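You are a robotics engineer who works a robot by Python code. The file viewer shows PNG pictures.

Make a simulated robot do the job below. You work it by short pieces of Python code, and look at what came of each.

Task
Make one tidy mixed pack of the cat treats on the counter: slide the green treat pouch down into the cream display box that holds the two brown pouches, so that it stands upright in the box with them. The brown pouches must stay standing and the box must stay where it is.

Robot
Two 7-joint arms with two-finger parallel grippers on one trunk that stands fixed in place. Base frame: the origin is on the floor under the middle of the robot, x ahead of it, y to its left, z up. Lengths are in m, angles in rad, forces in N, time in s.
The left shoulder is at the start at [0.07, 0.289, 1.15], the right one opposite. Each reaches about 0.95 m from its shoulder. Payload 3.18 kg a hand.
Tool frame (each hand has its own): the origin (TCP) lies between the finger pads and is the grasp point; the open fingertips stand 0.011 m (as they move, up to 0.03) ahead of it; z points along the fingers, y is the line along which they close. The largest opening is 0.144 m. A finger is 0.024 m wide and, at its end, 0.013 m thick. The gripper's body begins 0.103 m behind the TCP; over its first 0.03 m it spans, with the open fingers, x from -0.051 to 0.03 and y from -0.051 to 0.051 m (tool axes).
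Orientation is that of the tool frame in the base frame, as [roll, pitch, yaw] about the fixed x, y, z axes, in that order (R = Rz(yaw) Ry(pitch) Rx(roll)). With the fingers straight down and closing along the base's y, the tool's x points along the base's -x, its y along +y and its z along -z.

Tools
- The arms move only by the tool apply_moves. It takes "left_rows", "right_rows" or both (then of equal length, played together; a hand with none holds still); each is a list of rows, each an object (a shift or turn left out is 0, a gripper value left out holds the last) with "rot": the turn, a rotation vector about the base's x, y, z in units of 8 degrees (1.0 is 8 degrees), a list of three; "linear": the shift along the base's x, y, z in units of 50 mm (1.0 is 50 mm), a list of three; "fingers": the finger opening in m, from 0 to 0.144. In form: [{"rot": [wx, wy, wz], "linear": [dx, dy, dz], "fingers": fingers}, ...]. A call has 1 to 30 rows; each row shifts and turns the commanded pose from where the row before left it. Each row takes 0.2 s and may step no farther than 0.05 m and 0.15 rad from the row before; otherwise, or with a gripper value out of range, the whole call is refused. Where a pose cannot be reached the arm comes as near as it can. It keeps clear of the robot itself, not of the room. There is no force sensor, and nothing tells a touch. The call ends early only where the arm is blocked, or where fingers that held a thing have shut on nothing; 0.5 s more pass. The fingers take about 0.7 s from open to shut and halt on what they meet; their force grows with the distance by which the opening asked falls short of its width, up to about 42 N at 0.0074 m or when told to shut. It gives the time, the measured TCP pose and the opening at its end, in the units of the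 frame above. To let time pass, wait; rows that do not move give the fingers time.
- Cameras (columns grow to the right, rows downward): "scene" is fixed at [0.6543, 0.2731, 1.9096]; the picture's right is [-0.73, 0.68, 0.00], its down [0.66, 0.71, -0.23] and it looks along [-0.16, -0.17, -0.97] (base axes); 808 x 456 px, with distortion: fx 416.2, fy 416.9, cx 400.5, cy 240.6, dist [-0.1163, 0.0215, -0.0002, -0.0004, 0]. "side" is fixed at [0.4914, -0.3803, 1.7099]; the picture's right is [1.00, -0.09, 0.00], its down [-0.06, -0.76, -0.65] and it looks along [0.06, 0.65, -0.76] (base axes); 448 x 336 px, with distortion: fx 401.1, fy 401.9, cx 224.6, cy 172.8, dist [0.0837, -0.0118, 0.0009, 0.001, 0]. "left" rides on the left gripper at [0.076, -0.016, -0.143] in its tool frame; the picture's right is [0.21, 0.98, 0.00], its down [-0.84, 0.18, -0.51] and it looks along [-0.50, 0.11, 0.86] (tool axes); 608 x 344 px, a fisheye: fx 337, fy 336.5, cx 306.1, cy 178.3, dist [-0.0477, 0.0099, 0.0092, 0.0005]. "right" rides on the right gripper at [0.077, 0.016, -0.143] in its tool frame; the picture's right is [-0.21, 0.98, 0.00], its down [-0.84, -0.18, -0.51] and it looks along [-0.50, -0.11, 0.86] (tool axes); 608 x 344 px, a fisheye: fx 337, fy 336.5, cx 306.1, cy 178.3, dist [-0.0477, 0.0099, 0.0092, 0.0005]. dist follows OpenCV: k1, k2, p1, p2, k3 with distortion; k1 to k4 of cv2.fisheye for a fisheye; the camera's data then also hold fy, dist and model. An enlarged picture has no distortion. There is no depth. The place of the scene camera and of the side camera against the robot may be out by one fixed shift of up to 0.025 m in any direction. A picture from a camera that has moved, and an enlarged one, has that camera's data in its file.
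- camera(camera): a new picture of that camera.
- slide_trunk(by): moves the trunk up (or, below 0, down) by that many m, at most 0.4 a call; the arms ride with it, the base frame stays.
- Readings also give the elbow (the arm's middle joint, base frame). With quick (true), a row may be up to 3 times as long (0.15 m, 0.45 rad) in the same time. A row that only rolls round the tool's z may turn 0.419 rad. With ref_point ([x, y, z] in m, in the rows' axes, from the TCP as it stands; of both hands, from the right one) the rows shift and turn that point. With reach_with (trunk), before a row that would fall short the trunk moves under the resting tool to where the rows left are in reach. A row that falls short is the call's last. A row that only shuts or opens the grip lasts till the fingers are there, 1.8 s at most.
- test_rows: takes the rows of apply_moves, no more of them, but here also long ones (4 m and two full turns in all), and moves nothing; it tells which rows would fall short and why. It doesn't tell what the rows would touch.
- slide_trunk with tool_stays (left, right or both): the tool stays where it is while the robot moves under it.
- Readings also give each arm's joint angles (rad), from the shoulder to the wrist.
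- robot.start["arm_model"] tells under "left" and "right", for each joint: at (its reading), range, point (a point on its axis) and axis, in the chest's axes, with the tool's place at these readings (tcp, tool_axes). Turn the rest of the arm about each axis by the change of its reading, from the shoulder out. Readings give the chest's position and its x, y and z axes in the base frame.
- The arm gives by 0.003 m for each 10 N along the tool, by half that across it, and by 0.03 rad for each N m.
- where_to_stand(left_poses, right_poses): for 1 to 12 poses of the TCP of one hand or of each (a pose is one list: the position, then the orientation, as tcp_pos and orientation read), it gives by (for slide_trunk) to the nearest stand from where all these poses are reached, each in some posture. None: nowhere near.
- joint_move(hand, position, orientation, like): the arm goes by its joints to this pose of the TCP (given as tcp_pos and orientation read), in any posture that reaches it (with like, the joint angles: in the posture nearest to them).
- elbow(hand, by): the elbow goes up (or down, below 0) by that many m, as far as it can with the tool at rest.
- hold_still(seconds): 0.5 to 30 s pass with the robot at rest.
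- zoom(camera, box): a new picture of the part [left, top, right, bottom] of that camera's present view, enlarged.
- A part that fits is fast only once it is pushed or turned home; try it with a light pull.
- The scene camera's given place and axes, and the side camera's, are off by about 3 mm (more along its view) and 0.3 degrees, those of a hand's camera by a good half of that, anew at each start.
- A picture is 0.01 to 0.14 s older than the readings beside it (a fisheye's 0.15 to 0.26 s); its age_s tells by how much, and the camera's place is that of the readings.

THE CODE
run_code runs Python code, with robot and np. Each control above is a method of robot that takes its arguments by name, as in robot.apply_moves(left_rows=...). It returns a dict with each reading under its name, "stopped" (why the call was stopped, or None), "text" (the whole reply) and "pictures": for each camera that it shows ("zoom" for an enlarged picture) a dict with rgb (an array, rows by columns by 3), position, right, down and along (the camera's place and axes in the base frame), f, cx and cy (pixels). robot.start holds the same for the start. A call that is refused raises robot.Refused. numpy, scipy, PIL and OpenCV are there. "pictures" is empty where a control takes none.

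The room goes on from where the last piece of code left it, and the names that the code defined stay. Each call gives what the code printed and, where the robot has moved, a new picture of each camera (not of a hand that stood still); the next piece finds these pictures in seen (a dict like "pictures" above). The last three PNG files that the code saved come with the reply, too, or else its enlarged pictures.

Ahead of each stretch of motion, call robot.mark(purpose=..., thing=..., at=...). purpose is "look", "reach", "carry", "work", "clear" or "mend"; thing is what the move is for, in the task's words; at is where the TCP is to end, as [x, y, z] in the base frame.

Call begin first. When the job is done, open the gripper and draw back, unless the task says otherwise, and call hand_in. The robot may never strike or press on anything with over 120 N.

Request:
begin()

```text
The code runs in /workdir/runs/start0.
time: 0.0
left_tcp_pos: [0.3434, 0.2401, 1.2111]
left_orientation: [-3.139, -0.001, -3.138]
left_finger_gap: 0.1443
left_joint angles: [2.368, 0.843, -1.388, 2.051, -1.758, 2.484, -2.71]
left_elbow: [0.2676, 0.542, 1.3228]
right_tcp_pos: [0.4012, -0.1185, 1.1662]
right_orientation: [3.141, -0.001, 3.141]
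right_finger_gap: 0.1438
right_joint angles: [2.265, 0.518, -1.478, 1.902, -1.703, 2.175, -2.436]
right_elbow: [0.3459, -0.4399, 1.3403]
trunk travel left (down, up): [-0.232, 0.137]
chest position: [0.0509, 0.0001, 1.1533]
chest axes: [[0.9953, 0.0004, -0.0971], [-0.0004, 1.0, 0.0], [0.0971, 0.0, 0.9953]]
at 0 s; pictures: scene, right, left, side
```

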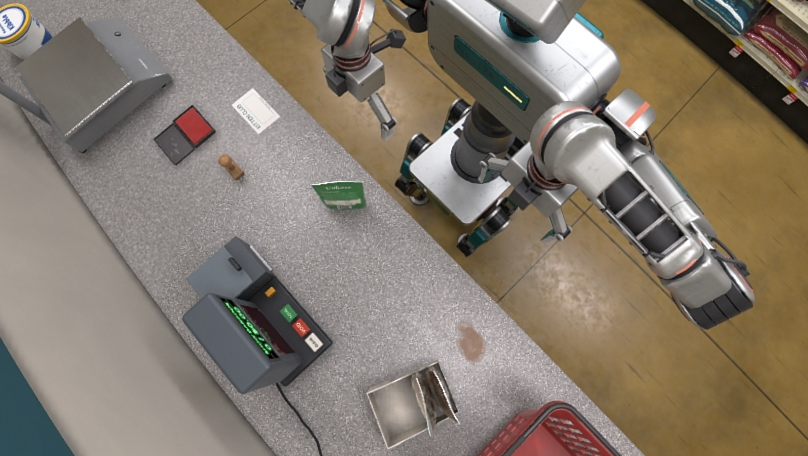

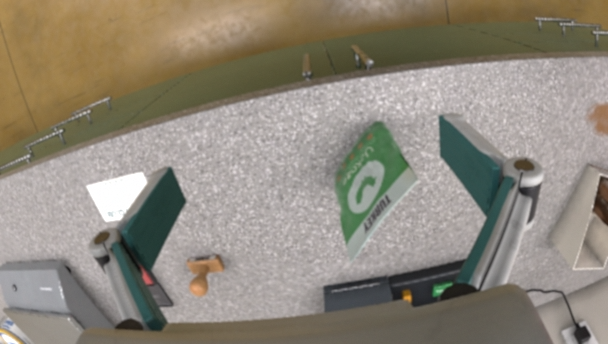

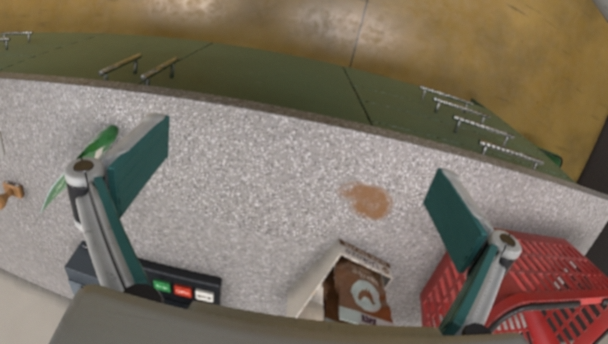

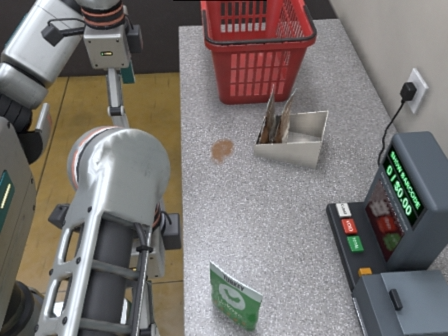

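```python
import numpy as np, cv2
from PIL import Image
print(robot.start.keys())
print(robot.start["arm_model"])
for k,v in robot.start['pictures'].items():
    print(k,{a:(b if a!='rgb' else b.shape) for a,b in v.items()})
Z={}
def zoom(name,cam,box):
    r=robot.zoom(camera=cam,box=box)
    p=r['pictures']['zoom']; Z[name]=p
    Image.fromarray(p['rgb']).save(name+'.png')
    print(name,{a:(b if a!='rgb' else b.shape) for a,b in p.items()})
    return p
zoom('sc_box','scene',[350,350,480,456])
zoom('sd_box','side',[240,75,345,180])
zoom('sc_g','scene',[295,160,385,230])
```

```text
dict_keys(['stopped', 'text', 'time', 'left_tcp_pos', 'left_orientation', 'left_finger_gap', 'left_joint angles', 'left_elbow', 'right_tcp_pos', 'right_orientation', 'right_finger_gap', 'right_joint angles', 'right_elbow', 'trunk travel left (down, up)', 'chest position', 'chest axes', 'pictures', 'arm_model'])
{'left': {'at': [2.36841, 0.84317, -1.38806, 2.05006, -1.75772, 2.48395, -2.71085], 'range': [[-1.15192, 2.96706], [-0.40143, 2.56563], [-2.56563, 2.56563], [0.03491, 2.51327], [-2.86234, 2.86234], [-2.86234, 2.86234], [-3.00197, 3.00197]], 'point': [[0.02, 0.2156, 0.0], [0.02, 0.2886, 0.0], [0.0707, 0.3701, 0.052], [0.2011, 0.5399, 0.1937], [0.233, 0.4518, 0.2549], [0.2616, 0.2405, 0.3371], [0.2669, 0.2404, 0.2823]], 'axis': [[0.0, -1.0, 0.0], [-0.7157, 0.0, 0.6984], [-0.4645, -0.7467, -0.476], [0.7986, -0.1209, -0.5896], [-0.1254, 0.9247, -0.3594], [0.3097, 0.7891, 0.5305], [-0.0965, 0.0025, 0.9953]], 'slides': [False, False, False, False, False, False, False], 'tcp': [0.2858, 0.2399, 0.0872], 'tool_axes': [[-0.9953, -0.0028, -0.0965], [-0.0025, 1.0, -0.0028], [0.0965, -0.0025, -0.9953]]}, 'right': {'at': [2.26614, 0.51749, -1.47812, 1.90189, -1.70327, 2.17416, -2.43578], 'range':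 [[-1.15192, 2.96706], [-0.40143, 2.56563], [-2.56563, 2.56563], [0.03491, 2.51327], [-2.86234, 2.86234], [-2.86234, 2.86234], [-3.00197, 3.00197]], 'point': [[0.02, -0.2156, 0.0], [0.02, -0.2886, 0.0], [0.0929, -0.3426, 0.0608], [0.2729, -0.4416, 0.2147], [0.305, -0.3422, 0.255], [0.3243, -0.1184, 0.2972], [0.3296, -0.1184, 0.2424]], 'axis': [[0.0, -1.0, 0.0], [0.6406, 0.0, -0.7679], [0.6673, -0.4947, 0.5567], [-0.673, -0.0804, 0.7352], [0.0847, 0.9792, 0.1846], [-0.5114, 0.659, -0.5515], [0.0959, 0.0004, -0.9954]], 'slides': [False, False, False, False, False, False, False], 'tcp': [0.3484, -0.1184, 0.0473], 'tool_axes': [[-0.9954, -0.0004, -0.0959], [-0.0004, 1.0, 0.0003], [0.0959, 0.0004, -0.9954]]}}
scene {'position': array([0.6543, 0.2731, 1.9096]), 'right': array([-0.7314,  0.682 ,  0.    ]), 'down': array([ 0.6641,  0.7122, -0.2277]), 'along': array([-0.1553, -0.1665, -0.9737]), 'f': 416.2, 'cx': 400.5, 'cy': 240.6, 'fy': 416.9, 'dist': array([-0.1163,  0.0215, -0.0002, -0.0004,  0.    ]), 'model': 'radial', 'age_s': 0.11, 'rgb': (456, 808, 3)}
right {'position': array([ 0.3267, -0.1024,  1.3077]), 'right': array([2.061e-01, 9.785e-01, 4.000e-04]), 'down': array([ 0.8442, -0.178 ,  0.5057]), 'along': array([ 0.4949, -0.1038, -0.8628]), 'f': 337.0, 'cx': 306.1, 'cy': 178.3, 'fy': 336.5, 'dist': array([-0.0477,  0.0099,  0.0092,  0.0005]), 'model': 'fisheye', 'age_s': 0.237, 'rgb': (344, 608, 3)}
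left {'position': array([0.2671, 0.2235, 1.3544]), 'right': array([-0.2112,  0.9774, -0.0039]), 'down': array([0.8425, 0.1841, 0.5063]), 'along': array([ 0.4956,  0.1037, -0.8623]), 'f': 337.0, 'cx': 306.1, 'cy': 178.3, 'fy': 336.5, 'dist': array([-0.0477,  0.0099,  0.0092,  0.0005]), 'model': 'fisheye', 'age_s': 0.204, 'rgb': (344, 608, 3)}
side {'position': array([ 0.4914, -0.3803,  1.7099]), 'right': array([ 0.9964, -0.0853,  0.    ]), 'down': array([-0.0647, -0.7553, -0.6521]), 'along': array([ 0.0556,  0.6498, -0.7581]), 'f': 401.1, 'cx': 224.6, 'cy': 172.8, 'fy': 401.9, 'dist': array([ 0.0837, -0.0118,  0.0009,  0.001 ,  0.    ]), 'model': 'radial', 'age_s': 0.088, 'rgb': (336, 448, 3)}
sc_box {'position': array([0.6543, 0.2731, 1.9096]), 'right': array([-0.7314,  0.682 ,  0.    ]), 'down': array([ 0.6641,  0.7122, -0.2277]), 'along': array([-0.1553, -0.1665, -0.9737]), 'f': 1676.5, 'cx': 342.7, 'cy': -443.5, 'age_s': 0.11, 'rgb': (455, 808, 3)}
sd_box {'position': array([ 0.4914, -0.3803,  1.7099]), 'right': array([ 0.9964, -0.0853,  0.    ]), 'down': array([-0.0647, -0.7553, -0.6521]), 'along': array([ 0.0556,  0.6498, -0.7581]), 'f': 1279.2, 'cx': 9.2, 'cy': 309.7, 'age_s': 0.088, 'rgb': (333, 448, 3)}
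sc_g {'position': array([0.6543, 0.2731, 1.9096]), 'right': array([-0.7314,  0.682 ,  0.    ]), 'down': array([ 0.6641,  0.7122, -0.2277]), 'along': array([-0.1553, -0.1665, -0.9737]), 'f': 2676.0, 'cx': 796.5, 'cy': 523.2, 'age_s': 0.11, 'rgb': (455, 808, 3)}
at 0 s; pictures: sc_box.png, sd_box.png, sc_g.png
```

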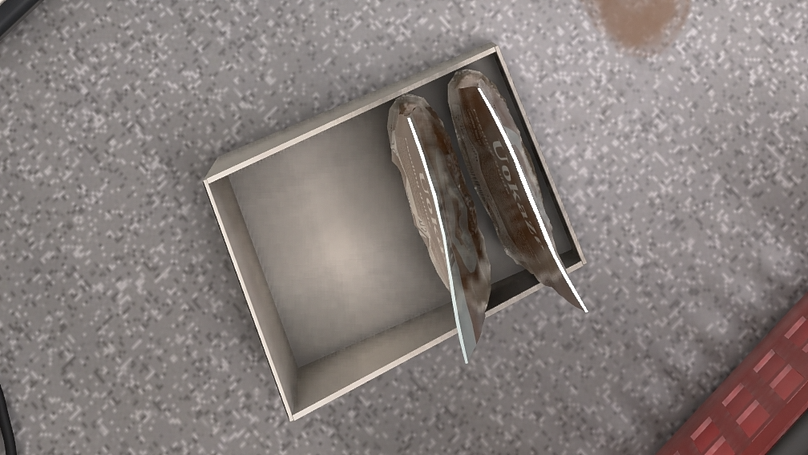

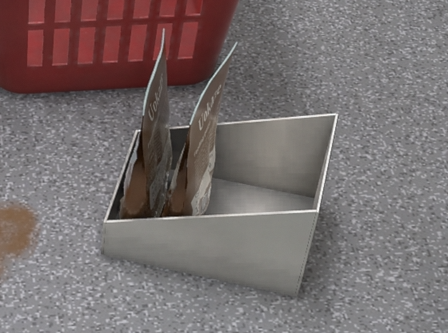

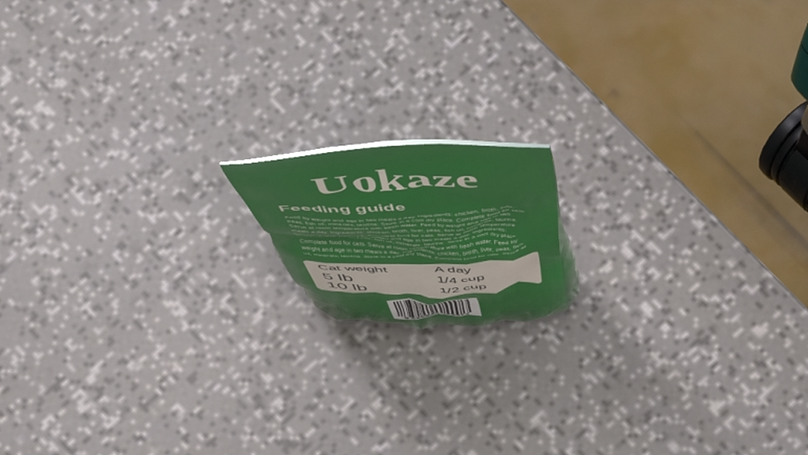

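```python
zoom('sd_g','side',[190,250,285,336])
zoom('r_g','right',[290,105,460,275])
zoom('l_box','left',[270,220,420,344])
```

```text
sd_g {'position': array([ 0.4914, -0.3803,  1.7099]), 'right': array([ 0.9964, -0.0853,  0.    ]), 'down': array([-0.0647, -0.7553, -0.6521]), 'along': array([ 0.0556,  0.6498, -0.7581]), 'f': 1589.0, 'cx': 173.3, 'cy': -303.5, 'age_s': 0.088, 'rgb': (333, 448, 3)}
r_g {'position': array([ 0.3267, -0.1024,  1.3077]), 'right': array([2.061e-01, 9.785e-01, 4.000e-04]), 'down': array([ 0.8442, -0.178 ,  0.5057]), 'along': array([ 0.4949, -0.1038, -0.8628]), 'f': 1075.0, 'cx': 53.6, 'cy': 259.6, 'age_s': 0.237, 'rgb': (608, 608, 3)}
l_box {'position': array([0.2671, 0.2235, 1.3544]), 'right': array([-0.2112,  0.9774, -0.0039]), 'down': array([0.8425, 0.1841, 0.5063]), 'along': array([ 0.4956,  0.1037, -0.8623]), 'f': 1188.5, 'cx': 141.0, 'cy': -110.6, 'age_s': 0.204, 'rgb': (608, 608, 3)}
at 0 s; pictures: sd_g.png, r_g.png, l_box.png
```

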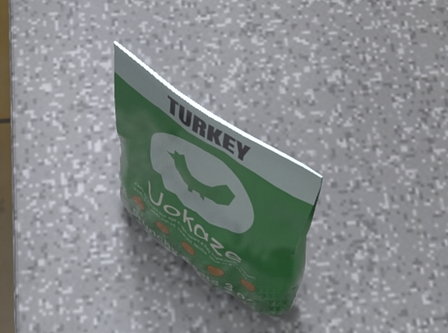

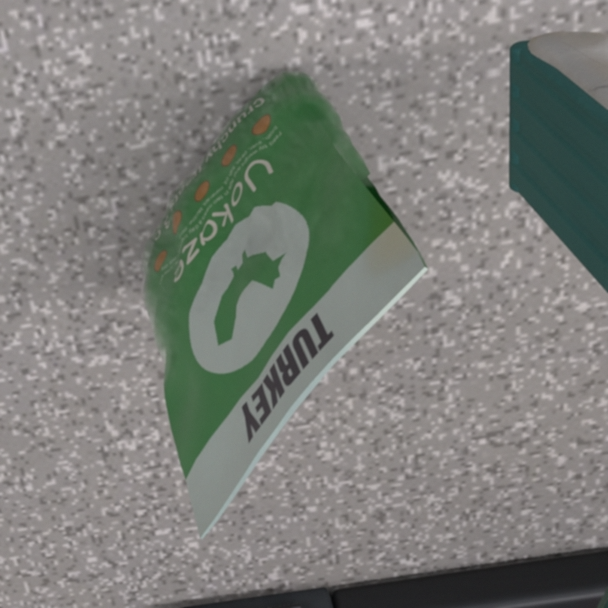

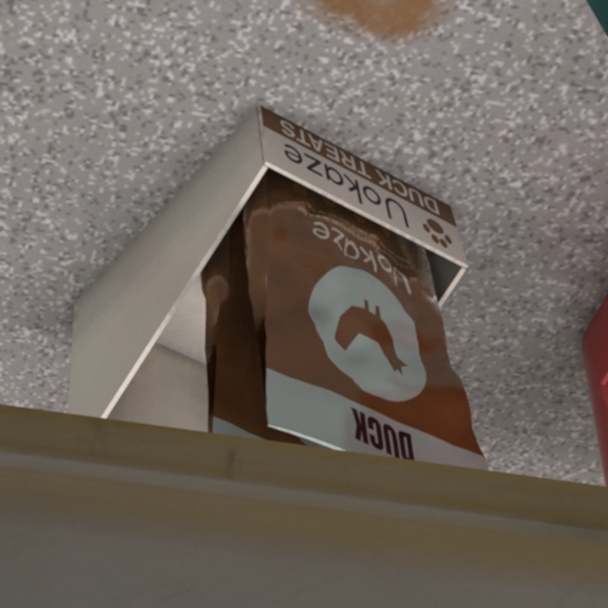

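```python
np.set_printoptions(precision=4,suppress=True)
def ray(p,uv):
    u,v=uv
    if 'dist' in p and p.get('dist') is not None:
        K=np.array([[p['f'],0,p['cx']],[0,p.get('fy',p['f']),p['cy']],[0,0,1.]])
        pt=np.array([[[u,v]]],float)
        if p['model']=='fisheye': x,y=cv2.fisheye.undistortPoints(pt,K,np.array(p['dist'],float))[0,0]
        else: x,y=cv2.undistortPoints(pt,K,np.array(p['dist'],float))[0,0]
    else:
        x=(u-p['cx'])/p['f']; y=(v-p['cy'])/p['f']
    d=x*np.array(p['right'])+y*np.array(p['down'])+np.array(p['along'])
    return np.array(p['position'],float),d/np.linalg.norm(d)
def tri(obs,off={}):
    A=np.zeros((3,3));b=np.zeros(3);R=[]
    for n,uv in obs:
        o,d=ray(Z[n],uv); o=o+off.get(n[:2],0); M=np.eye(3)-np.outer(d,d);A+=M;b+=M@o;R.append((o,M))
    X=np.linalg.solve(A,b)
    return X,[round(float(np.linalg.norm(M@(X-o))),4) for o,M in R]
pts={
'gA':[('sc_g',(551,146)),('sd_g',(115,42)),('r_g',(427,268))],
'gB':[('sc_g',(220,163)),('sd_g',(322,177)),('r_g',(203,537))],
'FR':[('sc_box',(497,46)),('sd_box',(105,221)),('l_box',(267,164))],
'FL':[('sc_box',(585,263)),('sd_box',(138,130)),('l_box',(467,267))],
'BR':[('sc_box',(205,181)),('sd_box',(318,210))],
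'BL':[('sc_box',(292,420)),('sd_box',(337,114))],
'b1L':[('sc_box',(587,312)),('sd_box',(164,30))],
'b2L':[('sc_box',(467,362)),('sd_box',(237,43))],
'b1R':[('sc_box',(479,89)),('l_box',(267,426))],
'FRb':[('sd_box',(102,253)),('l_box',(260,106))],
'BRb':[('sd_box',(297,296)),('sc_box',(217,158))],
}
for k,v in pts.items():
    print(k,*tri(v))
    if len(v)==3:
        for i in range(3):
            w=[v[j] for j in range(3) if j!=i]
            print('    ',[a for a,_ in w],*tri(w))
```

```text
gA [ 0.4929 -0.0285  1.0573] [0.0047, 0.0031, 0.0055]
     ['sd_g', 'r_g'] [ 0.4938 -0.0315  1.0607] [0.0035, 0.0035]
     ['sc_g', 'r_g'] [ 0.4919 -0.0299  1.0553] [0.0047, 0.0047]
     ['sc_g', 'sd_g'] [ 0.4924 -0.0254  1.0578] [0.0026, 0.0026]
gB [ 0.5777 -0.101   1.0589] [0.0049, 0.0028, 0.0061]
     ['sd_g', 'r_g'] [ 0.5772 -0.1041  1.0633] [0.0036, 0.0036]
     ['sc_g', 'r_g'] [ 0.5771 -0.1024  1.0568] [0.0053, 0.0053]
     ['sc_g', 'sd_g'] [ 0.5776 -0.0974  1.0573] [0.0021, 0.0021]
FR [0.632  0.3647 0.9469] [0.0065, 0.0036, 0.0045]
     ['sd_box', 'l_box'] [0.6342 0.3616 0.9471] [0.0021, 0.0021]
     ['sc_box', 'l_box'] [0.6291 0.3643 0.9494] [0.0051, 0.0051]
     ['sc_box', 'sd_box'] [0.6319 0.3688 0.9437] [0.0044, 0.0044]
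FL [0.6766 0.4776 0.9458] [0.007, 0.0041, 0.0038]
     ['sd_box', 'l_box'] [0.6801 0.4759 0.9446] [0.0014, 0.0014]
     ['sc_box', 'l_box'] [0.673  0.4768 0.9492] [0.005, 0.005]
     ['sc_box', 'sd_box'] [0.6764 0.4817 0.9424] [0.0052, 0.0052]
BR [0.7886 0.3086 1.0024] [0.004, 0.004]
BL [0.8327 0.4217 1.0003] [0.0044, 0.0044]
b1L [0.6884 0.4727 1.0584] [0.0047, 0.0047]
b2L [0.7448 0.4496 1.0588] [0.0046, 0.0046]
b1R [0.6526 0.3604 1.0676] [0.0055, 0.0055]
FRb [0.6336 0.3616 0.908 ] [0.0024, 0.0024]
BRb [0.7897 0.3082 0.901 ] [0.0038, 0.0038]
at 0 s; pictures: none, as the robot has not moved
```

```python
def proj(p,X,off=0):
    X=np.atleast_2d(np.array(X,float))-(np.array(p['position'])+off)
    c=np.stack([X@np.array(p['right']),X@np.array(p['down']),X@np.array(p['along'])],1)
    x=c[:,0]/c[:,2];y=c[:,1]/c[:,2]
    if p.get('dist') is not None:
        d=p['dist']
        if p['model']=='fisheye':
            r=np.hypot(c[:,0],c[:,1]);th=np.arctan2(r,c[:,2]);td=th*(1+d[0]*th**2+d[1]*th**4+d[2]*th**6+d[3]*th**8)
            x=td*c[:,0]/r;y=td*c[:,1]/r
        else:
            r2=x*x+y*y;k=1+d[0]*r2+d[1]*r2**2+d[4]*r2**3
            x,y=x*k+2*d[2]*x*y+d[3]*(r2+2*x*x),y*k+d[2]*(r2+2*y*y)+2*d[3]*x*y
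    return np.stack([p['f']*x+p['cx'],p.get('fy',p['f'])*y+p['cy']],1)
P0=robot.start['pictures']
def zoom_at(cam,X,half,P=None):
    P=P or P0
    u,v=proj(P[cam],X)[0]
    H,W=P[cam]['rgb'].shape[:2]
    if not(5<u<W-5 and 5<v<H-5): return None
    box=[int(max(0,u-half)),int(max(0,v-half)),int(min(W,u+half)),int(min(H,v+half))]
    return robot.zoom(camera=cam,box=box)['pictures']['zoom']
def ortho(p,c,z,half=0.05,res=0.0005,off=0):
    n=int(2*half/res)
    g=(np.arange(n)-n/2)*res
    xx,yy=np.meshgrid(c[0]+g,c[1]+g,indexing='ij')
    uv=proj(p,np.stack([xx.ravel(),yy.ravel(),np.full(n*n,z)],1),off).astype(np.float32)
    return cv2.remap(p['rgb'],uv[:,0].reshape(n,n),uv[:,1].reshape(n,n),cv2.INTER_LINEAR)
spots=[(0.50,0.20),(0.62,0.20),(0.52,0.42),(0.50,-0.17),(0.62,-0.18),(0.52,0.08),(0.68,0.12),(0.70,0.25)]
SP={}
tiles=[]
for s in spots:
    row=[]
    for cam in ['scene','side','left','right']:
        p=zoom_at(cam,[s[0],s[1],0.905],40 if cam in('scene','side') else 55)
        SP[s,cam]=p
        row.append(ortho(p,s,0.905) if p else np.zeros((200,200,3),np.uint8))
    tiles.append(np.vstack(row))
Image.fromarray(np.hstack(tiles)).save('t.png')
```

```text
at 0 s; pictures: t.png
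```

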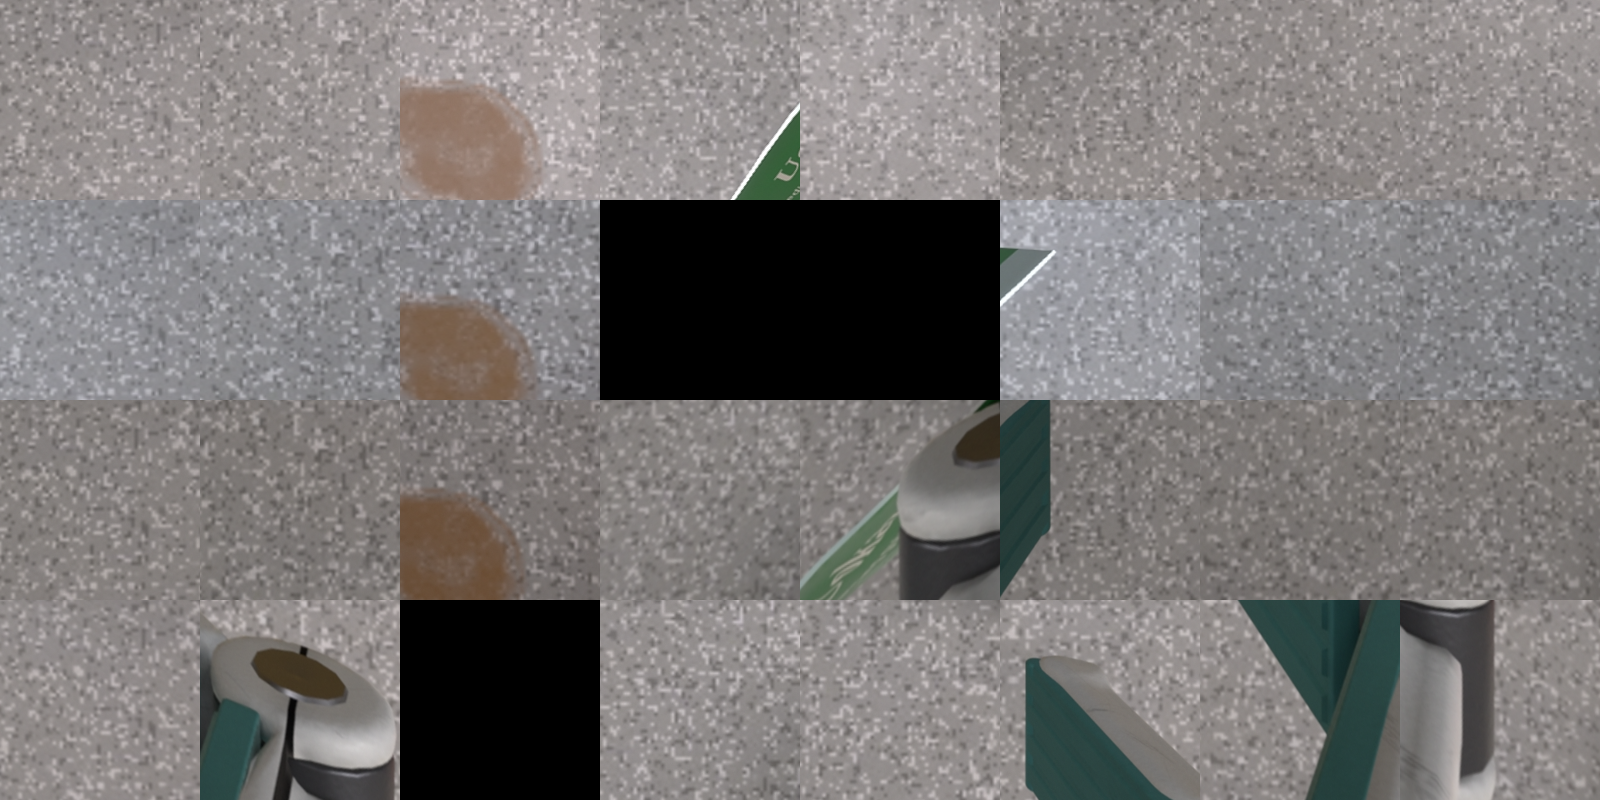

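```python
from scipy.spatial.transform import Rotation as Rot
from scipy.optimize import least_squares
more=[(0.49,0.30),(0.60,0.30),(0.58,0.52),(0.60,0.02),(0.50,-0.28),(0.68,-0.10),(0.76,0.24),(0.48,0.14),(0.9,0.35)]
for s in more:
    for cam in ['scene','side','left','right']:
        SP[s,cam]=zoom_at(cam,[s[0],s[1],0.905],40 if cam in('scene','side') else 55)
spots+=more
def hp(im):
    g=cv2.cvtColor(im,cv2.COLOR_RGB2GRAY).astype(np.float32)
    return cv2.GaussianBlur(g,(0,0),1.2)-cv2.GaussianBlur(g,(0,0),8)
OBS=[]
for i,s in enumerate(spots):
    ref=hp(ortho(SP[s,'scene'],s,0.905,half=0.02))
    line=[]
    for cam in ['side','left','right']:
        p=SP[s,cam]
        if p is None: continue
        im=hp(ortho(p,s,0.905,half=0.045))
        m=cv2.matchTemplate(im,ref,cv2.TM_CCOEFF_NORMED)
        a,b=np.unravel_index(m.argmax(),m.shape)
        d=(np.array([a,b])-(np.array(m.shape)-1)/2)*0.0005
        line.append((cam,round(float(m.max()),2),d))
        if m.max()>0.5: OBS.append((i,cam,np.array([s[0]+d[0],s[1]+d[1],0.905])))
    OBS.append((i,'scene',np.array([s[0],s[1],0.905])))
    print(s,line)
cams=['scene','side','left','right']
cm={'sc':'scene','sd':'side','l_':'left','r_':'right'}
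names=list(pts.keys())
def unpack(x):
    C={c:(x[6*i:6*i+3],x[6*i+3:6*i+6]) for i,c in enumerate(cams)}
    return C,x[24],x[25:25+2*len(spots)].reshape(-1,2),x[25+2*len(spots):].reshape(-1,3)
def res(x):
    C,z,S,Q=unpack(x);r=[]
    for c in cams:
        r+=list(C[c][0]/(0.012 if c in('scene','side') else 0.0015));r+=list(C[c][1]/np.radians(0.3 if c in('scene','side') else 0.2))
    for i,c,X in OBS:
        o=np.array(P0[c]['position']);d=X-o;d/=np.linalg.norm(d)
        d=Rot.from_rotvec(C[c][1]).apply(d);o=o+C[c][0]
        v=np.array([*S[i],z])-o; r+=list((v-d*(v@d))/0.0004)
    for j,n in enumerate(names):
        for zn,uv in pts[n]:
            c=cm[zn[:2]];o,d=ray(Z[zn],uv);d=Rot.from_rotvec(C[c][1]).apply(d);o=o+C[c][0]
            v=Q[j]-o; r+=list((v-d*(v@d))/0.001)
    return np.array(r)
x0=np.concatenate([np.zeros(24),[0.905],np.array(spots).ravel(),np.concatenate([tri(pts[n])[0] for n in names])])
sol=least_squares(res,x0,loss='soft_l1')
C,zc,S,Q=unpack(sol.x)
print(C,zc,np.abs(res(sol.x)).max())
G=dict(zip(names,Q))
for n in names: print(n,G[n])
```

```text
(0.5, 0.2) [('side', 0.97, array([ 0.006 , -0.0025])), ('left', 0.96, array([ 0.003 , -0.0115])), ('right', 0.96, array([ 0.0025, -0.008 ]))]
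(0.62, 0.2) [('side', 0.98, array([ 0.006 , -0.0035])), ('left', 0.98, array([ 0.0045, -0.012 ])), ('right', 0.19, array([0.001 , 0.0095]))]
(0.52, 0.42) [('side', 0.97, array([ 0.008, -0.003])), ('left', 0.97, array([ 0.004, -0.009]))]
(0.5, -0.17) [('left', 0.96, array([ 0.001, -0.017])), ('right', 0.96, array([ 0.    , -0.0125]))]
(0.62, -0.18) [('left', 0.4, array([ 0.0025, -0.018 ])), ('right', 0.96, array([ 0.001 , -0.0135]))]
(0.52, 0.08) [('side', 0.96, array([ 0.005 , -0.0025])), ('left', 0.63, array([ 0.0025, -0.013 ])), ('right', 0.21, array([0.0095, 0.0055]))]
(0.68, 0.12) [('side', 0.97, array([ 0.005, -0.004])), ('left', 0.96, array([ 0.005 , -0.0135])), ('right', 0.59, array([ 0.004 , -0.0105]))]
(0.7, 0.25) [('side', 0.97, array([ 0.0065, -0.0045])), ('left', 0.96, array([ 0.0055, -0.012 ])), ('right', 0.19, array([-0.0215,  0.0245]))]
(0.49, 0.3) [('side', 0.98, array([ 0.007 , -0.0025])), ('left', 0.98, array([ 0.003 , -0.0105])), ('right', 0.96, array([ 0.003, -0.007]))]
(0.6, 0.3) [('side', 0.98, array([ 0.007 , -0.0035])), ('left', 0.96, array([ 0.0045, -0.011 ])), ('right', 0.96, array([ 0.0045, -0.0075]))]
(0.58, 0.52) [('side', 0.97, array([ 0.0085, -0.0035])), ('left', 0.79, array([ 0.0055, -0.008 ]))]
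(0.6, 0.02) [('side', 0.97, array([ 0.0045, -0.0035])), ('left', 0.3, array([ 0.0035, -0.0145])), ('right', 0.63, array([ 0.0025, -0.011 ]))]
(0.5, -0.28) [('left', 0.97, array([ 0.0005, -0.0185])), ('right', 0.98, array([-0.001 , -0.0135]))]
(0.68, -0.1) [('side', 0.91, array([ 0.0035, -0.004 ])), ('left', 0.13, array([-0.016, -0.003])), ('right', 0.51, array([ 0.002, -0.013]))]
(0.76, 0.24) [('side', 0.96, array([ 0.006, -0.005])), ('left', 0.96, array([ 0.0065, -0.0125])), ('right', 0.35, array([ 0.006, -0.009]))]
(0.48, 0.14) [('side', 0.95, array([ 0.0055, -0.002 ])), ('left', 0.95, array([ 0.002, -0.012])), ('right', 0.98, array([ 0.002 , -0.0085]))]
(0.9, 0.35) [('side', 0.98, array([ 0.007, -0.006])), ('left', 0.18, array([-0.001 , -0.0185])), ('right', 0.94, array([ 0.009 , -0.0085]))]
{'scene': (array([ 0.0008, -0.0105,  0.0053]), array([-0.001 ,  0.0003, -0.0053])), 'side': (array([-0.0052, -0.0093,  0.0058]), array([-0.0002, -0.0009,  0.003 ])), 'left': (array([ 0.0002, -0.0001, -0.0007]), array([ 0.001 ,  0.0008, -0.0001])), 'right': (array([-0.0002,  0.0004,  0.0005]), array([-0.001 ,  0.0006,  0.0016]))} 0.9092110932077296 1.0119354318011273
gA [ 0.4892 -0.0354  1.0638]
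gB [ 0.5742 -0.1071  1.0636]
FR [0.629  0.3587 0.9494]
FL [0.6736 0.4713 0.9486]
BR [0.7851 0.2975 1.0104]
BL [0.8291 0.41   1.0087]
b1L [0.6855 0.462  1.0646]
b2L [0.7418 0.4385 1.0658]
b1R [0.6523 0.3549 1.0673]
FRb [0.6292 0.3594 0.9092]
BRb [0.7862 0.297  0.9093]
at 0 s; pictures: 068_zoom.png, 069_zoom.png, 070_zoom.png
```

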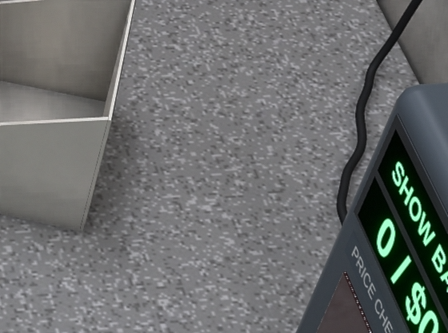

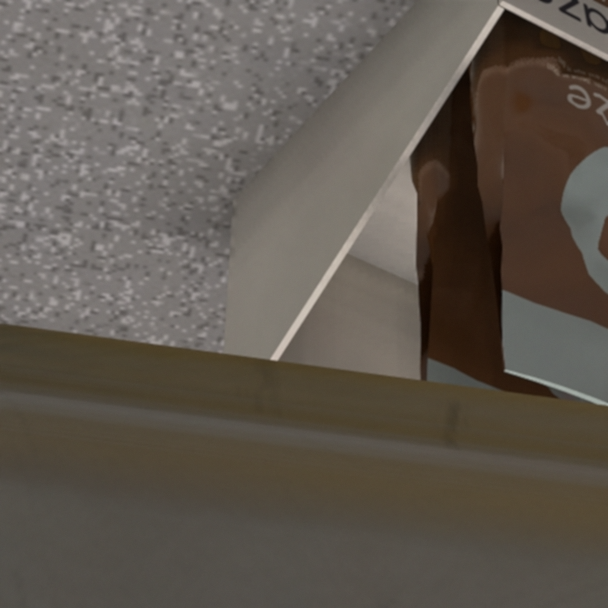

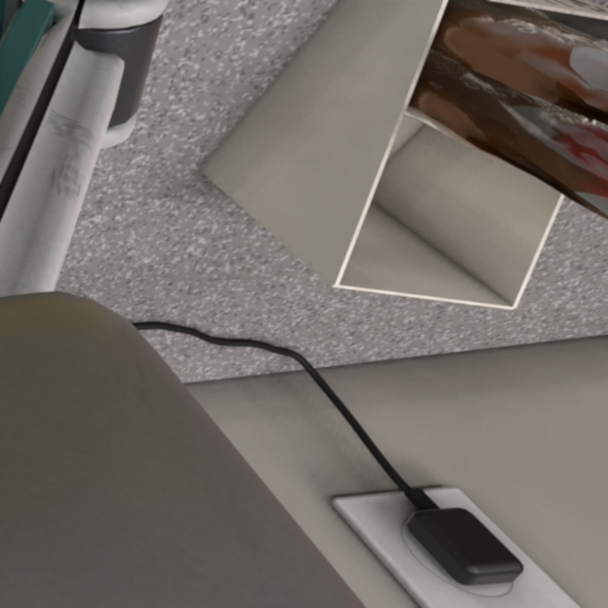

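```python
def corr(p,cam):
    q=dict(p);t,w=C[cam];R=Rot.from_rotvec(w)
    q['position']=np.array(p['position'])+t
    for k in('right','down','along'): q[k]=R.apply(p[k])
    return q
def onz(p,uv,z):
    o,d=ray(p,uv);return o+d*(z-o[2])/d[2]
e1=(G['BR']-G['FR']+G['BL']-G['FL'])[:2];e1/=np.linalg.norm(e1)
e2=(G['FL']-G['FR']+G['BL']-G['BR'])[:2];e2/=np.linalg.norm(e2)
print(np.degrees(np.arctan2(e1[1],e1[0])),np.degrees(np.arctan2(e2[1],e2[0])))
by=np.radians(-21.45);E1=np.array([np.cos(by),np.sin(by),0]);E2=np.array([-np.sin(by),np.cos(by),0]);EZ=np.array([0,0,1.])
BO=(G['FR']+G['FL'])/2;BO[2]=zc
def tobox(X): return np.array([(X-BO)@E1,(X-BO)@E2,X[2]-zc])
for n in names[2:]: print(n,tobox(G[n]))
p=corr(Z['sc_box'],'scene')
for n,uv,z in [('b2R',(409,119),1.065),('b2mid',(443,230),1.065),('b1mid',(527,190),1.065),('b1R',(479,89),1.065),('b2belly',(408,205),0.945),('b2belly',(388,135),0.945),('b2belly',(435,270),0.945),('b2front',(470,190),0.925),('flBR',(228,175),zc+0.002),('flBL',(298,368),zc+0.002)]:
    print(n,tobox(onz(p,uv,z)))
zoom('sc_box2','scene',[360,358,465,452])
zoom('l_g','left',[20,110,140,230])
zoom('r_box','right',[535,150,608,280])
```

```text
-21.479197662740862 68.52827879753738
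FR [-0.0001 -0.0605  0.0402]
FL [0.0001 0.0605 0.0394]
BR [ 0.1675 -0.0605  0.1012]
BL [0.1673 0.0603 0.0995]
b1L [0.0147 0.0562 0.1554]
b2L [0.0756 0.055  0.1566]
b1R [ 0.0229 -0.0556  0.1581]
FRb [-0.0002 -0.0598 -0.    ]
BRb [ 0.1687 -0.0606  0.0001]
b2R [ 0.0595 -0.0551  0.1558]
b2mid [ 0.0636 -0.0026  0.1558]
b1mid [ 0.0194 -0.0042  0.1558]
b1R [ 0.0227 -0.0553  0.1558]
b2belly [ 0.077  -0.002   0.0358]
b2belly [ 0.0734 -0.0396  0.0358]
b2belly [0.0761 0.034  0.0358]
b2front [0.0423 0.0065 0.0158]
flBR [ 0.1661 -0.0499  0.002 ]
flBL [0.1663 0.0586 0.002 ]
sc_box2 {'position': array([0.6543, 0.2731, 1.9096]), 'right': array([-0.7314,  0.682 ,  0.    ]), 'down': array([ 0.6641,  0.7122, -0.2277]), 'along': array([-0.1553, -0.1665, -0.9737]), 'f': 1895.0, 'cx': 346.8, 'cy': -538.8, 'age_s': 0.11, 'rgb': (455, 808, 3)}
l_g {'position': array([0.2671, 0.2235, 1.3544]), 'right': array([-0.2112,  0.9774, -0.0039]), 'down': array([0.8425, 0.1841, 0.5063]), 'along': array([ 0.4956,  0.1037, -0.8623]), 'f': 901.9, 'cx': 1098.6, 'cy': 336.9, 'age_s': 0.204, 'rgb': (608, 608, 3)}
r_box {'position': array([ 0.3267, -0.1024,  1.3077]), 'right': array([0.2061, 0.9785, 0.0004]), 'down': array([ 0.8442, -0.178 ,  0.5057]), 'along': array([ 0.4949, -0.1038, -0.8628]), 'f': 1024.7, 'cx': -835.5, 'cy': 127.1, 'age_s': 0.237, 'rgb': (608, 608, 3)}
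at 0 s; pictures: sc_box2.png, l_g.png, r_box.png
```

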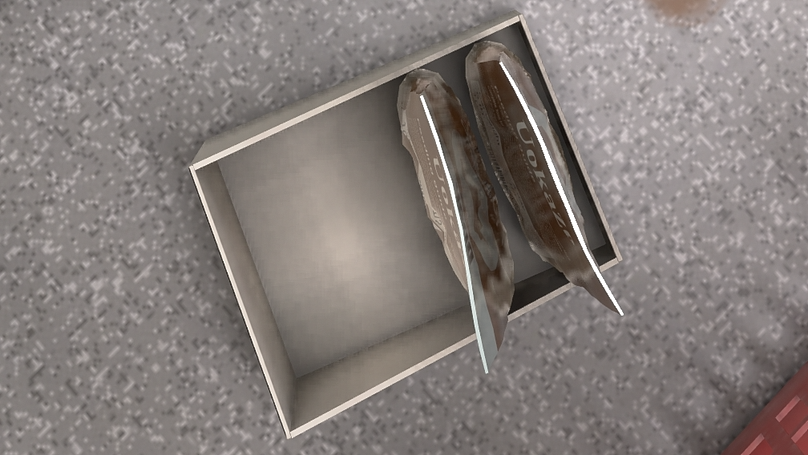

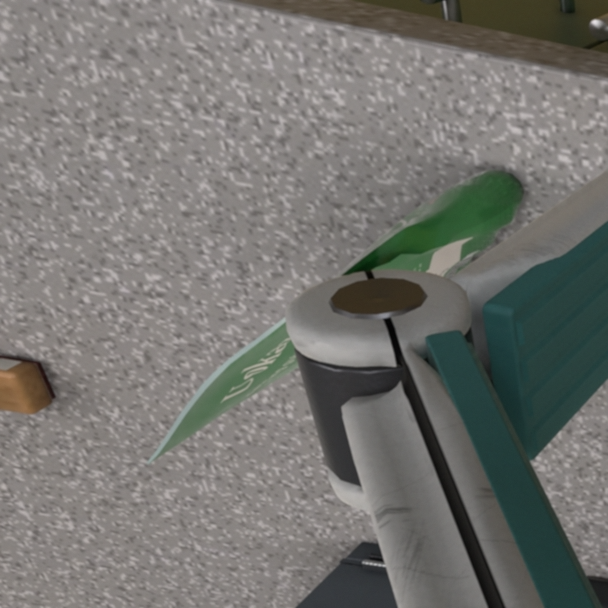

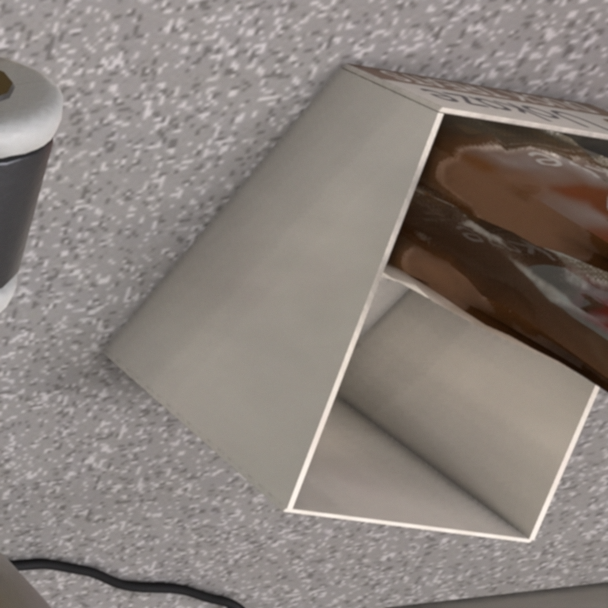

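```python
gc=(G['gA']+G['gB'])/2
gw=(G['gA']-G['gB']);gw[2]=0;print(np.linalg.norm(gw));gw/=np.linalg.norm(gw)
gn=np.array([gw[1],-gw[0],0]) # back direction
print(gc,gw,gn,np.degrees(np.arctan2(gn[1],gn[0])))
def toolR(n,sgn,a):
    w=np.cross(EZ,n)  # width dir (to +E2 / A)
    z=-EZ*np.cos(a)+w*np.sin(a)
    y=sgn*n;x=np.cross(y,z)
    return Rot.from_matrix(np.stack([x,y,z],1))
def pose(p,R): return [float(v) for v in list(p)+list(R.as_euler('xyz'))]
slot=BO+E1*0.108+EZ*0.157
print(slot)
for hand,sgn in(('right',1),('left',-1),('left',1)):
    for a in (0,15,30,45,60,75):
        A=np.radians(a)
        ps=[pose(gc,toolR(gn,sgn,A)),pose(gc+EZ*0.06,toolR(gn,sgn,A)),pose(slot+EZ*0.115,toolR(E1,sgn,A)),pose(slot,toolR(E1,sgn,A))]
        try:
            r=robot.where_to_stand(**{hand+'_poses':ps});print(hand,sgn,a,r['text'])
        except robot.Refused as e: print(hand,sgn,a,'ref',e)
```

```text
0.11117391598283803
[ 0.5317 -0.0712  1.0637] [-0.7647  0.6444  0.    ] [0.6444 0.7647 0.    ] 49.87957649158806
[0.7518 0.3755 1.0662]
right 1 0 by: None
right 1 15 by: None
right 1 30 by: None
right 1 45 by: None
right 1 60 by: None
right 1 75 by: None
left -1 0 by: None
left -1 15 by: None
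left -1 30 by: None
left -1 45 by: None
left -1 60 by: None
left -1 75 by: None
left 1 0 by: None
left 1 15 by: None
left 1 30 by: None
left 1 45 by: None
left 1 60 by: None
left 1 75 by: None
at 0 s; pictures: scene, side
```

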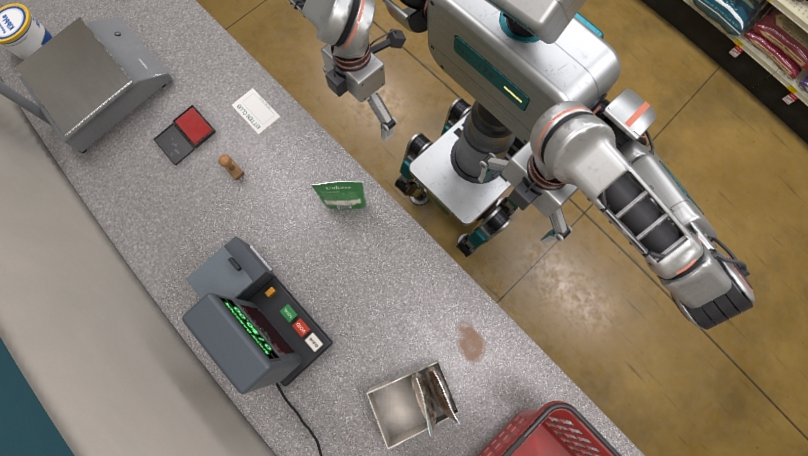

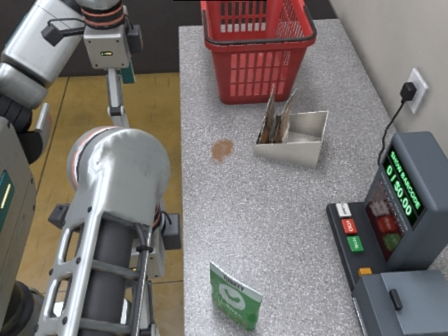

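```python
def wts(hand,ps):
    try:
        r=robot.where_to_stand(**{hand+'_poses':ps});return r['text'].replace('by: ','')
    except robot.Refused as e: return 'ref'+str(e)
for hand,sgn in(('right',1),('left',-1)):
    for a in (-30,0,15,30,45,60,75,90):
        A=np.radians(a)
        ps=[pose(gc,toolR(gn,sgn,A)),pose(gc+EZ*0.04,toolR(gn,sgn,A)),pose(slot+EZ*0.10,toolR(E1,sgn,A)),pose(slot,toolR(E1,sgn,A))]
        print(hand,sgn,a,[wts(hand,[p]) for p in ps])
```

```text
right 1 -30 ['0.0', '0.0', 'None', 'None']
right 1 0 ['0.0', '0.0', 'None', 'None']
right 1 15 ['0.0', '0.1', 'None', 'None']
right 1 30 ['-0.1', '-0.1', 'None', 'None']
right 1 45 ['-0.2', '-0.1', 'None', 'None']
right 1 60 ['-0.2', '-0.2', 'None', 'None']
right 1 75 ['-0.2', '-0.2', 'None', 'None']
solution.py:74: UserWarning: Gimbal lock detected. Setting third angle to zero since it is not possible to uniquely determine all angles.
right 1 90 ['-0.2', '-0.2', 'None', 'None']
left -1 -30 ['0.0', '0.0', 'None', 'None']
left -1 0 ['0.0', '0.1', 'None', 'None']
left -1 15 ['None', 'None', 'None', '-0.1']
left -1 30 ['None', 'None', 'None', '-0.1']
left -1 45 ['None', 'None', '-0.1', '-0.1']
left -1 60 ['None', 'None', '-0.1', '-0.2']
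left -1 75 ['None', 'None', '-0.2', '-0.1']
left -1 90 ['None', 'None', '-0.1', '-0.1']
at 0 s; pictures: scene, side
```

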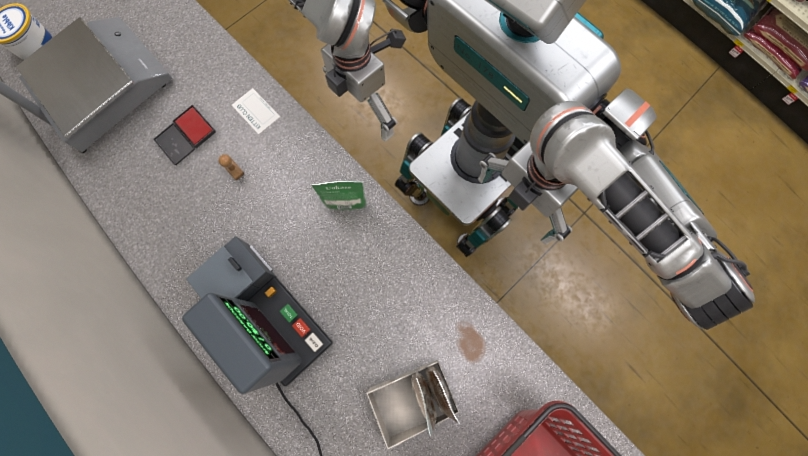

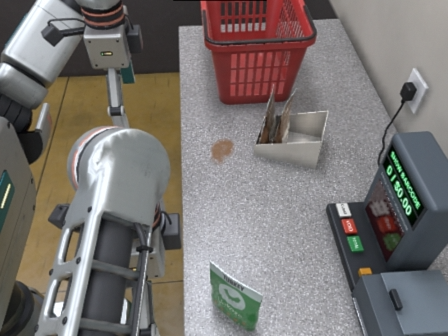

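```python
import time,warnings
warnings.filterwarnings('ignore')
t=time.time()
for s in (-0.03,0,0.035):
    for a in (0,5,10,15,20,30):
        A=np.radians(a)
        g=gc+gw*s-EZ*0.01; sl=slot+E2*s-EZ*0.01
        ps=[pose(g,toolR(gn,-1,A)),pose(sl+EZ*0.09,toolR(E1,-1,A)),pose(sl,toolR(E1,-1,A))]
        print(s,a,[wts('left',[p]) for p in ps])
print(time.time()-t)
for sgn in (1,-1):
  for a in (35,40,45,50,60,70):
    A=np.radians(a)
    ps=[pose(gc,toolR(-gn,sgn,A)),pose(gc+EZ*0.06,toolR(-gn,sgn,A)),pose(slot+EZ*0.10,toolR(E1,sgn,A)),pose(slot,toolR(E1,sgn,A))]
    print('rev',sgn,a,[wts('left',[p]) for p in ps],wts('left',ps))
```

```text
-0.03 0 ['0.0', 'None', 'None']
-0.03 5 ['0.0', 'None', '-0.1']
-0.03 10 ['None', 'None', '-0.1']
-0.03 15 ['None', 'None', '-0.1']
-0.03 20 ['None', 'None', '-0.1']
-0.03 30 ['None', '-0.1', '-0.1']
0 0 ['0.0', 'None', 'None']
0 5 ['0.0', 'None', 'None']
0 10 ['0.0', 'None', '-0.1']
0 15 ['0.0', 'None', '-0.1']
0 20 ['None', 'None', '-0.1']
0 30 ['None', '-0.1', '-0.1']
0.035 0 ['0.0', 'None', 'None']
0.035 5 ['0.0', 'None', 'None']
0.035 10 ['0.0', 'None', 'None']
0.035 15 ['0.0', 'None', '-0.1']
0.035 20 ['0.0', 'None', '-0.2']
0.035 30 ['None', 'None', '-0.2']
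6.315046548843384
rev 1 35 ['0.0', '0.0', '-0.1', '-0.1'] -0.1
rev 1 40 ['0.0', '0.0', '-0.1', '-0.1'] -0.1
rev 1 45 ['0.0', '0.0', '-0.1', '-0.1'] -0.1
rev 1 50 ['0.0', '0.0', '-0.1', '-0.1'] -0.1
rev 1 60 ['0.0', '0.0', '-0.1', '-0.2'] -0.1
rev 1 70 ['0.0', '0.0', '-0.2', '-0.1'] -0.1
rev -1 35 ['0.0', '0.0', '-0.1', '-0.1'] -0.1
rev -1 40 ['0.0', '0.0', '-0.1', '-0.1'] -0.1
rev -1 45 ['0.0', '0.0', '-0.1', '-0.1'] -0.1
rev -1 50 ['0.0', '0.0', '-0.1', '-0.1'] -0.1
rev -1 60 ['0.0', '0.0', '-0.1', '-0.2'] -0.1
rev -1 70 ['0.0', '0.0', '-0.2', '-0.1'] -0.1
at 0 s; pictures: scene, side
```

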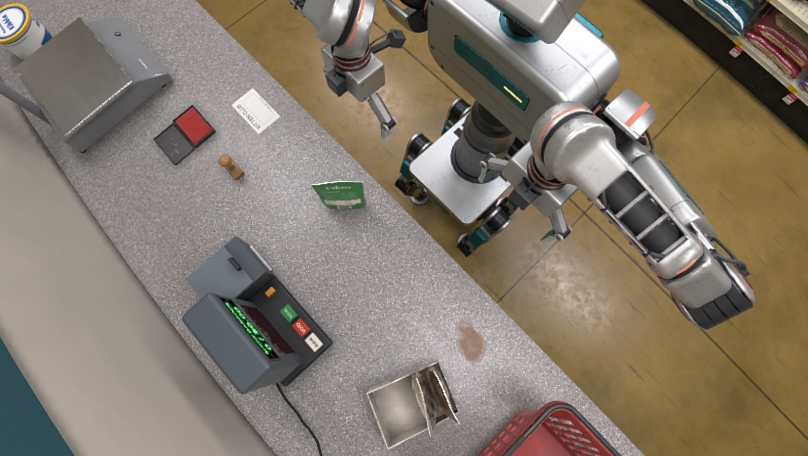

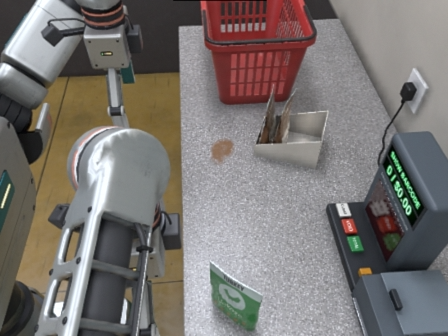

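```python
AM=robot.start['arm_model']
def fk(hand,q,chest):
    m=AM[hand];R=np.eye(3);t=np.zeros(3);P=[]
    for i in range(7):
        p=np.array(m['point'][i]);a=np.array(m['axis'][i]);a=a/np.linalg.norm(a)
        P.append(R@p+t)
        Ri=Rot.from_rotvec(a*(q[i]-m['at'][i])).as_matrix()
        t=R@(p-Ri@p)+t;R=R@Ri
    cp,cR=chest
    T=np.array(m['tool_axes']).T
    return cR@(R@np.array(m['tcp'])+t)+cp,cR@R@T,np.array([cR@p+cp for p in P])
def chest_of(r): return np.array(r['chest position']),np.array(r['chest axes']).T
ch0=chest_of(robot.start)
for h in('left','right'):
    print(fk(h,robot.start[h+'_joint angles'],ch0))
# probe the trunk's path: farthest x for a level tool at several heights
for z in (0.8,0.9,1.0,1.1,1.2,1.3,1.4,1.5):
    out=[]
    for x in np.arange(0.85,1.3,0.03):
        out.append(wts('left',[pose([x,0.289,z],Rot.from_euler('y',89,degrees=True))]))
    print(z,out)
```

```text
(array([0.3436, 0.2401, 1.212 ]), array([[-1.    , -0.0034, -0.0006],
       [-0.0034,  1.    , -0.0016],
       [ 0.0006, -0.0017, -1.    ]]), array([[0.0707, 0.2157, 1.1514],
       [0.0707, 0.2887, 1.1514],
       [0.1262, 0.3702, 1.1982],
       [0.2698, 0.54  , 1.3265],
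       [0.3074, 0.4519, 1.3842],
       [0.3438, 0.2405, 1.4631],
       [0.3438, 0.2404, 1.4081]]))
(array([ 0.4021, -0.1184,  1.1662]), array([[-1.    , -0.0003, -0.0031],
       [-0.0004,  1.    ,  0.0003],
       [ 0.0031,  0.0002, -1.    ]]), array([[ 0.0709, -0.2155,  1.1514],
       [ 0.0709, -0.2885,  1.1514],
       [ 0.1494, -0.3425,  1.2047],
       [ 0.3437, -0.4416,  1.3401],
       [ 0.3796, -0.3422,  1.3771],
       [ 0.4029, -0.1184,  1.4173],
       [ 0.4028, -0.1184,  1.3622]]))
0.8 ['-0.1', '-0.1', '-0.2', '-0.2', '-0.2', '-0.2', '-0.2', '-0.2', '-0.2', 'None', 'None', 'None', 'None', 'None', 'None', 'None']
0.9 ['-0.1', '-0.1', '-0.1', '-0.2', '-0.2', '-0.2', '-0.2', '-0.2', '-0.2', 'None', 'None', 'None', 'None', 'None', 'None', 'None']
1.0 ['0.0', '-0.1', '-0.1', '-0.1', '-0.2', '-0.2', '-0.2', '-0.2', '-0.2', 'None', 'None', 'None', 'None', 'None', 'None', 'None']
1.1 ['0.0', '0.0', '-0.1', '-0.1', '-0.2', '-0.2', '-0.2', '-0.2', '-0.2', 'None', 'None', 'None', 'None', 'None', 'None', 'None']
1.2 ['0.0', '0.0', '-0.1', '-0.2', '-0.2', '-0.2', '-0.2', 'None', 'None', 'None', 'None', 'None', 'None', 'None', 'None', 'None']
1.3 ['0.0', '-0.1', '-0.1', '-0.1', '-0.1', '-0.2', 'None', 'None', 'None', 'None', 'None', 'None', 'None', 'None', 'None', 'None']
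1.4 ['0.1', '0.1', '0.1', '0.1', 'None', 'None', 'None', 'None', 'None', 'None', 'None', 'None', 'None', 'None', 'None', 'None']
1.5 ['0.1', '0.1', '0.1', 'None', 'None', 'None', 'None', 'None', 'None', 'None', 'None', 'None', 'None', 'None', 'None', 'None']
at 0 s; pictures: scene, side
```

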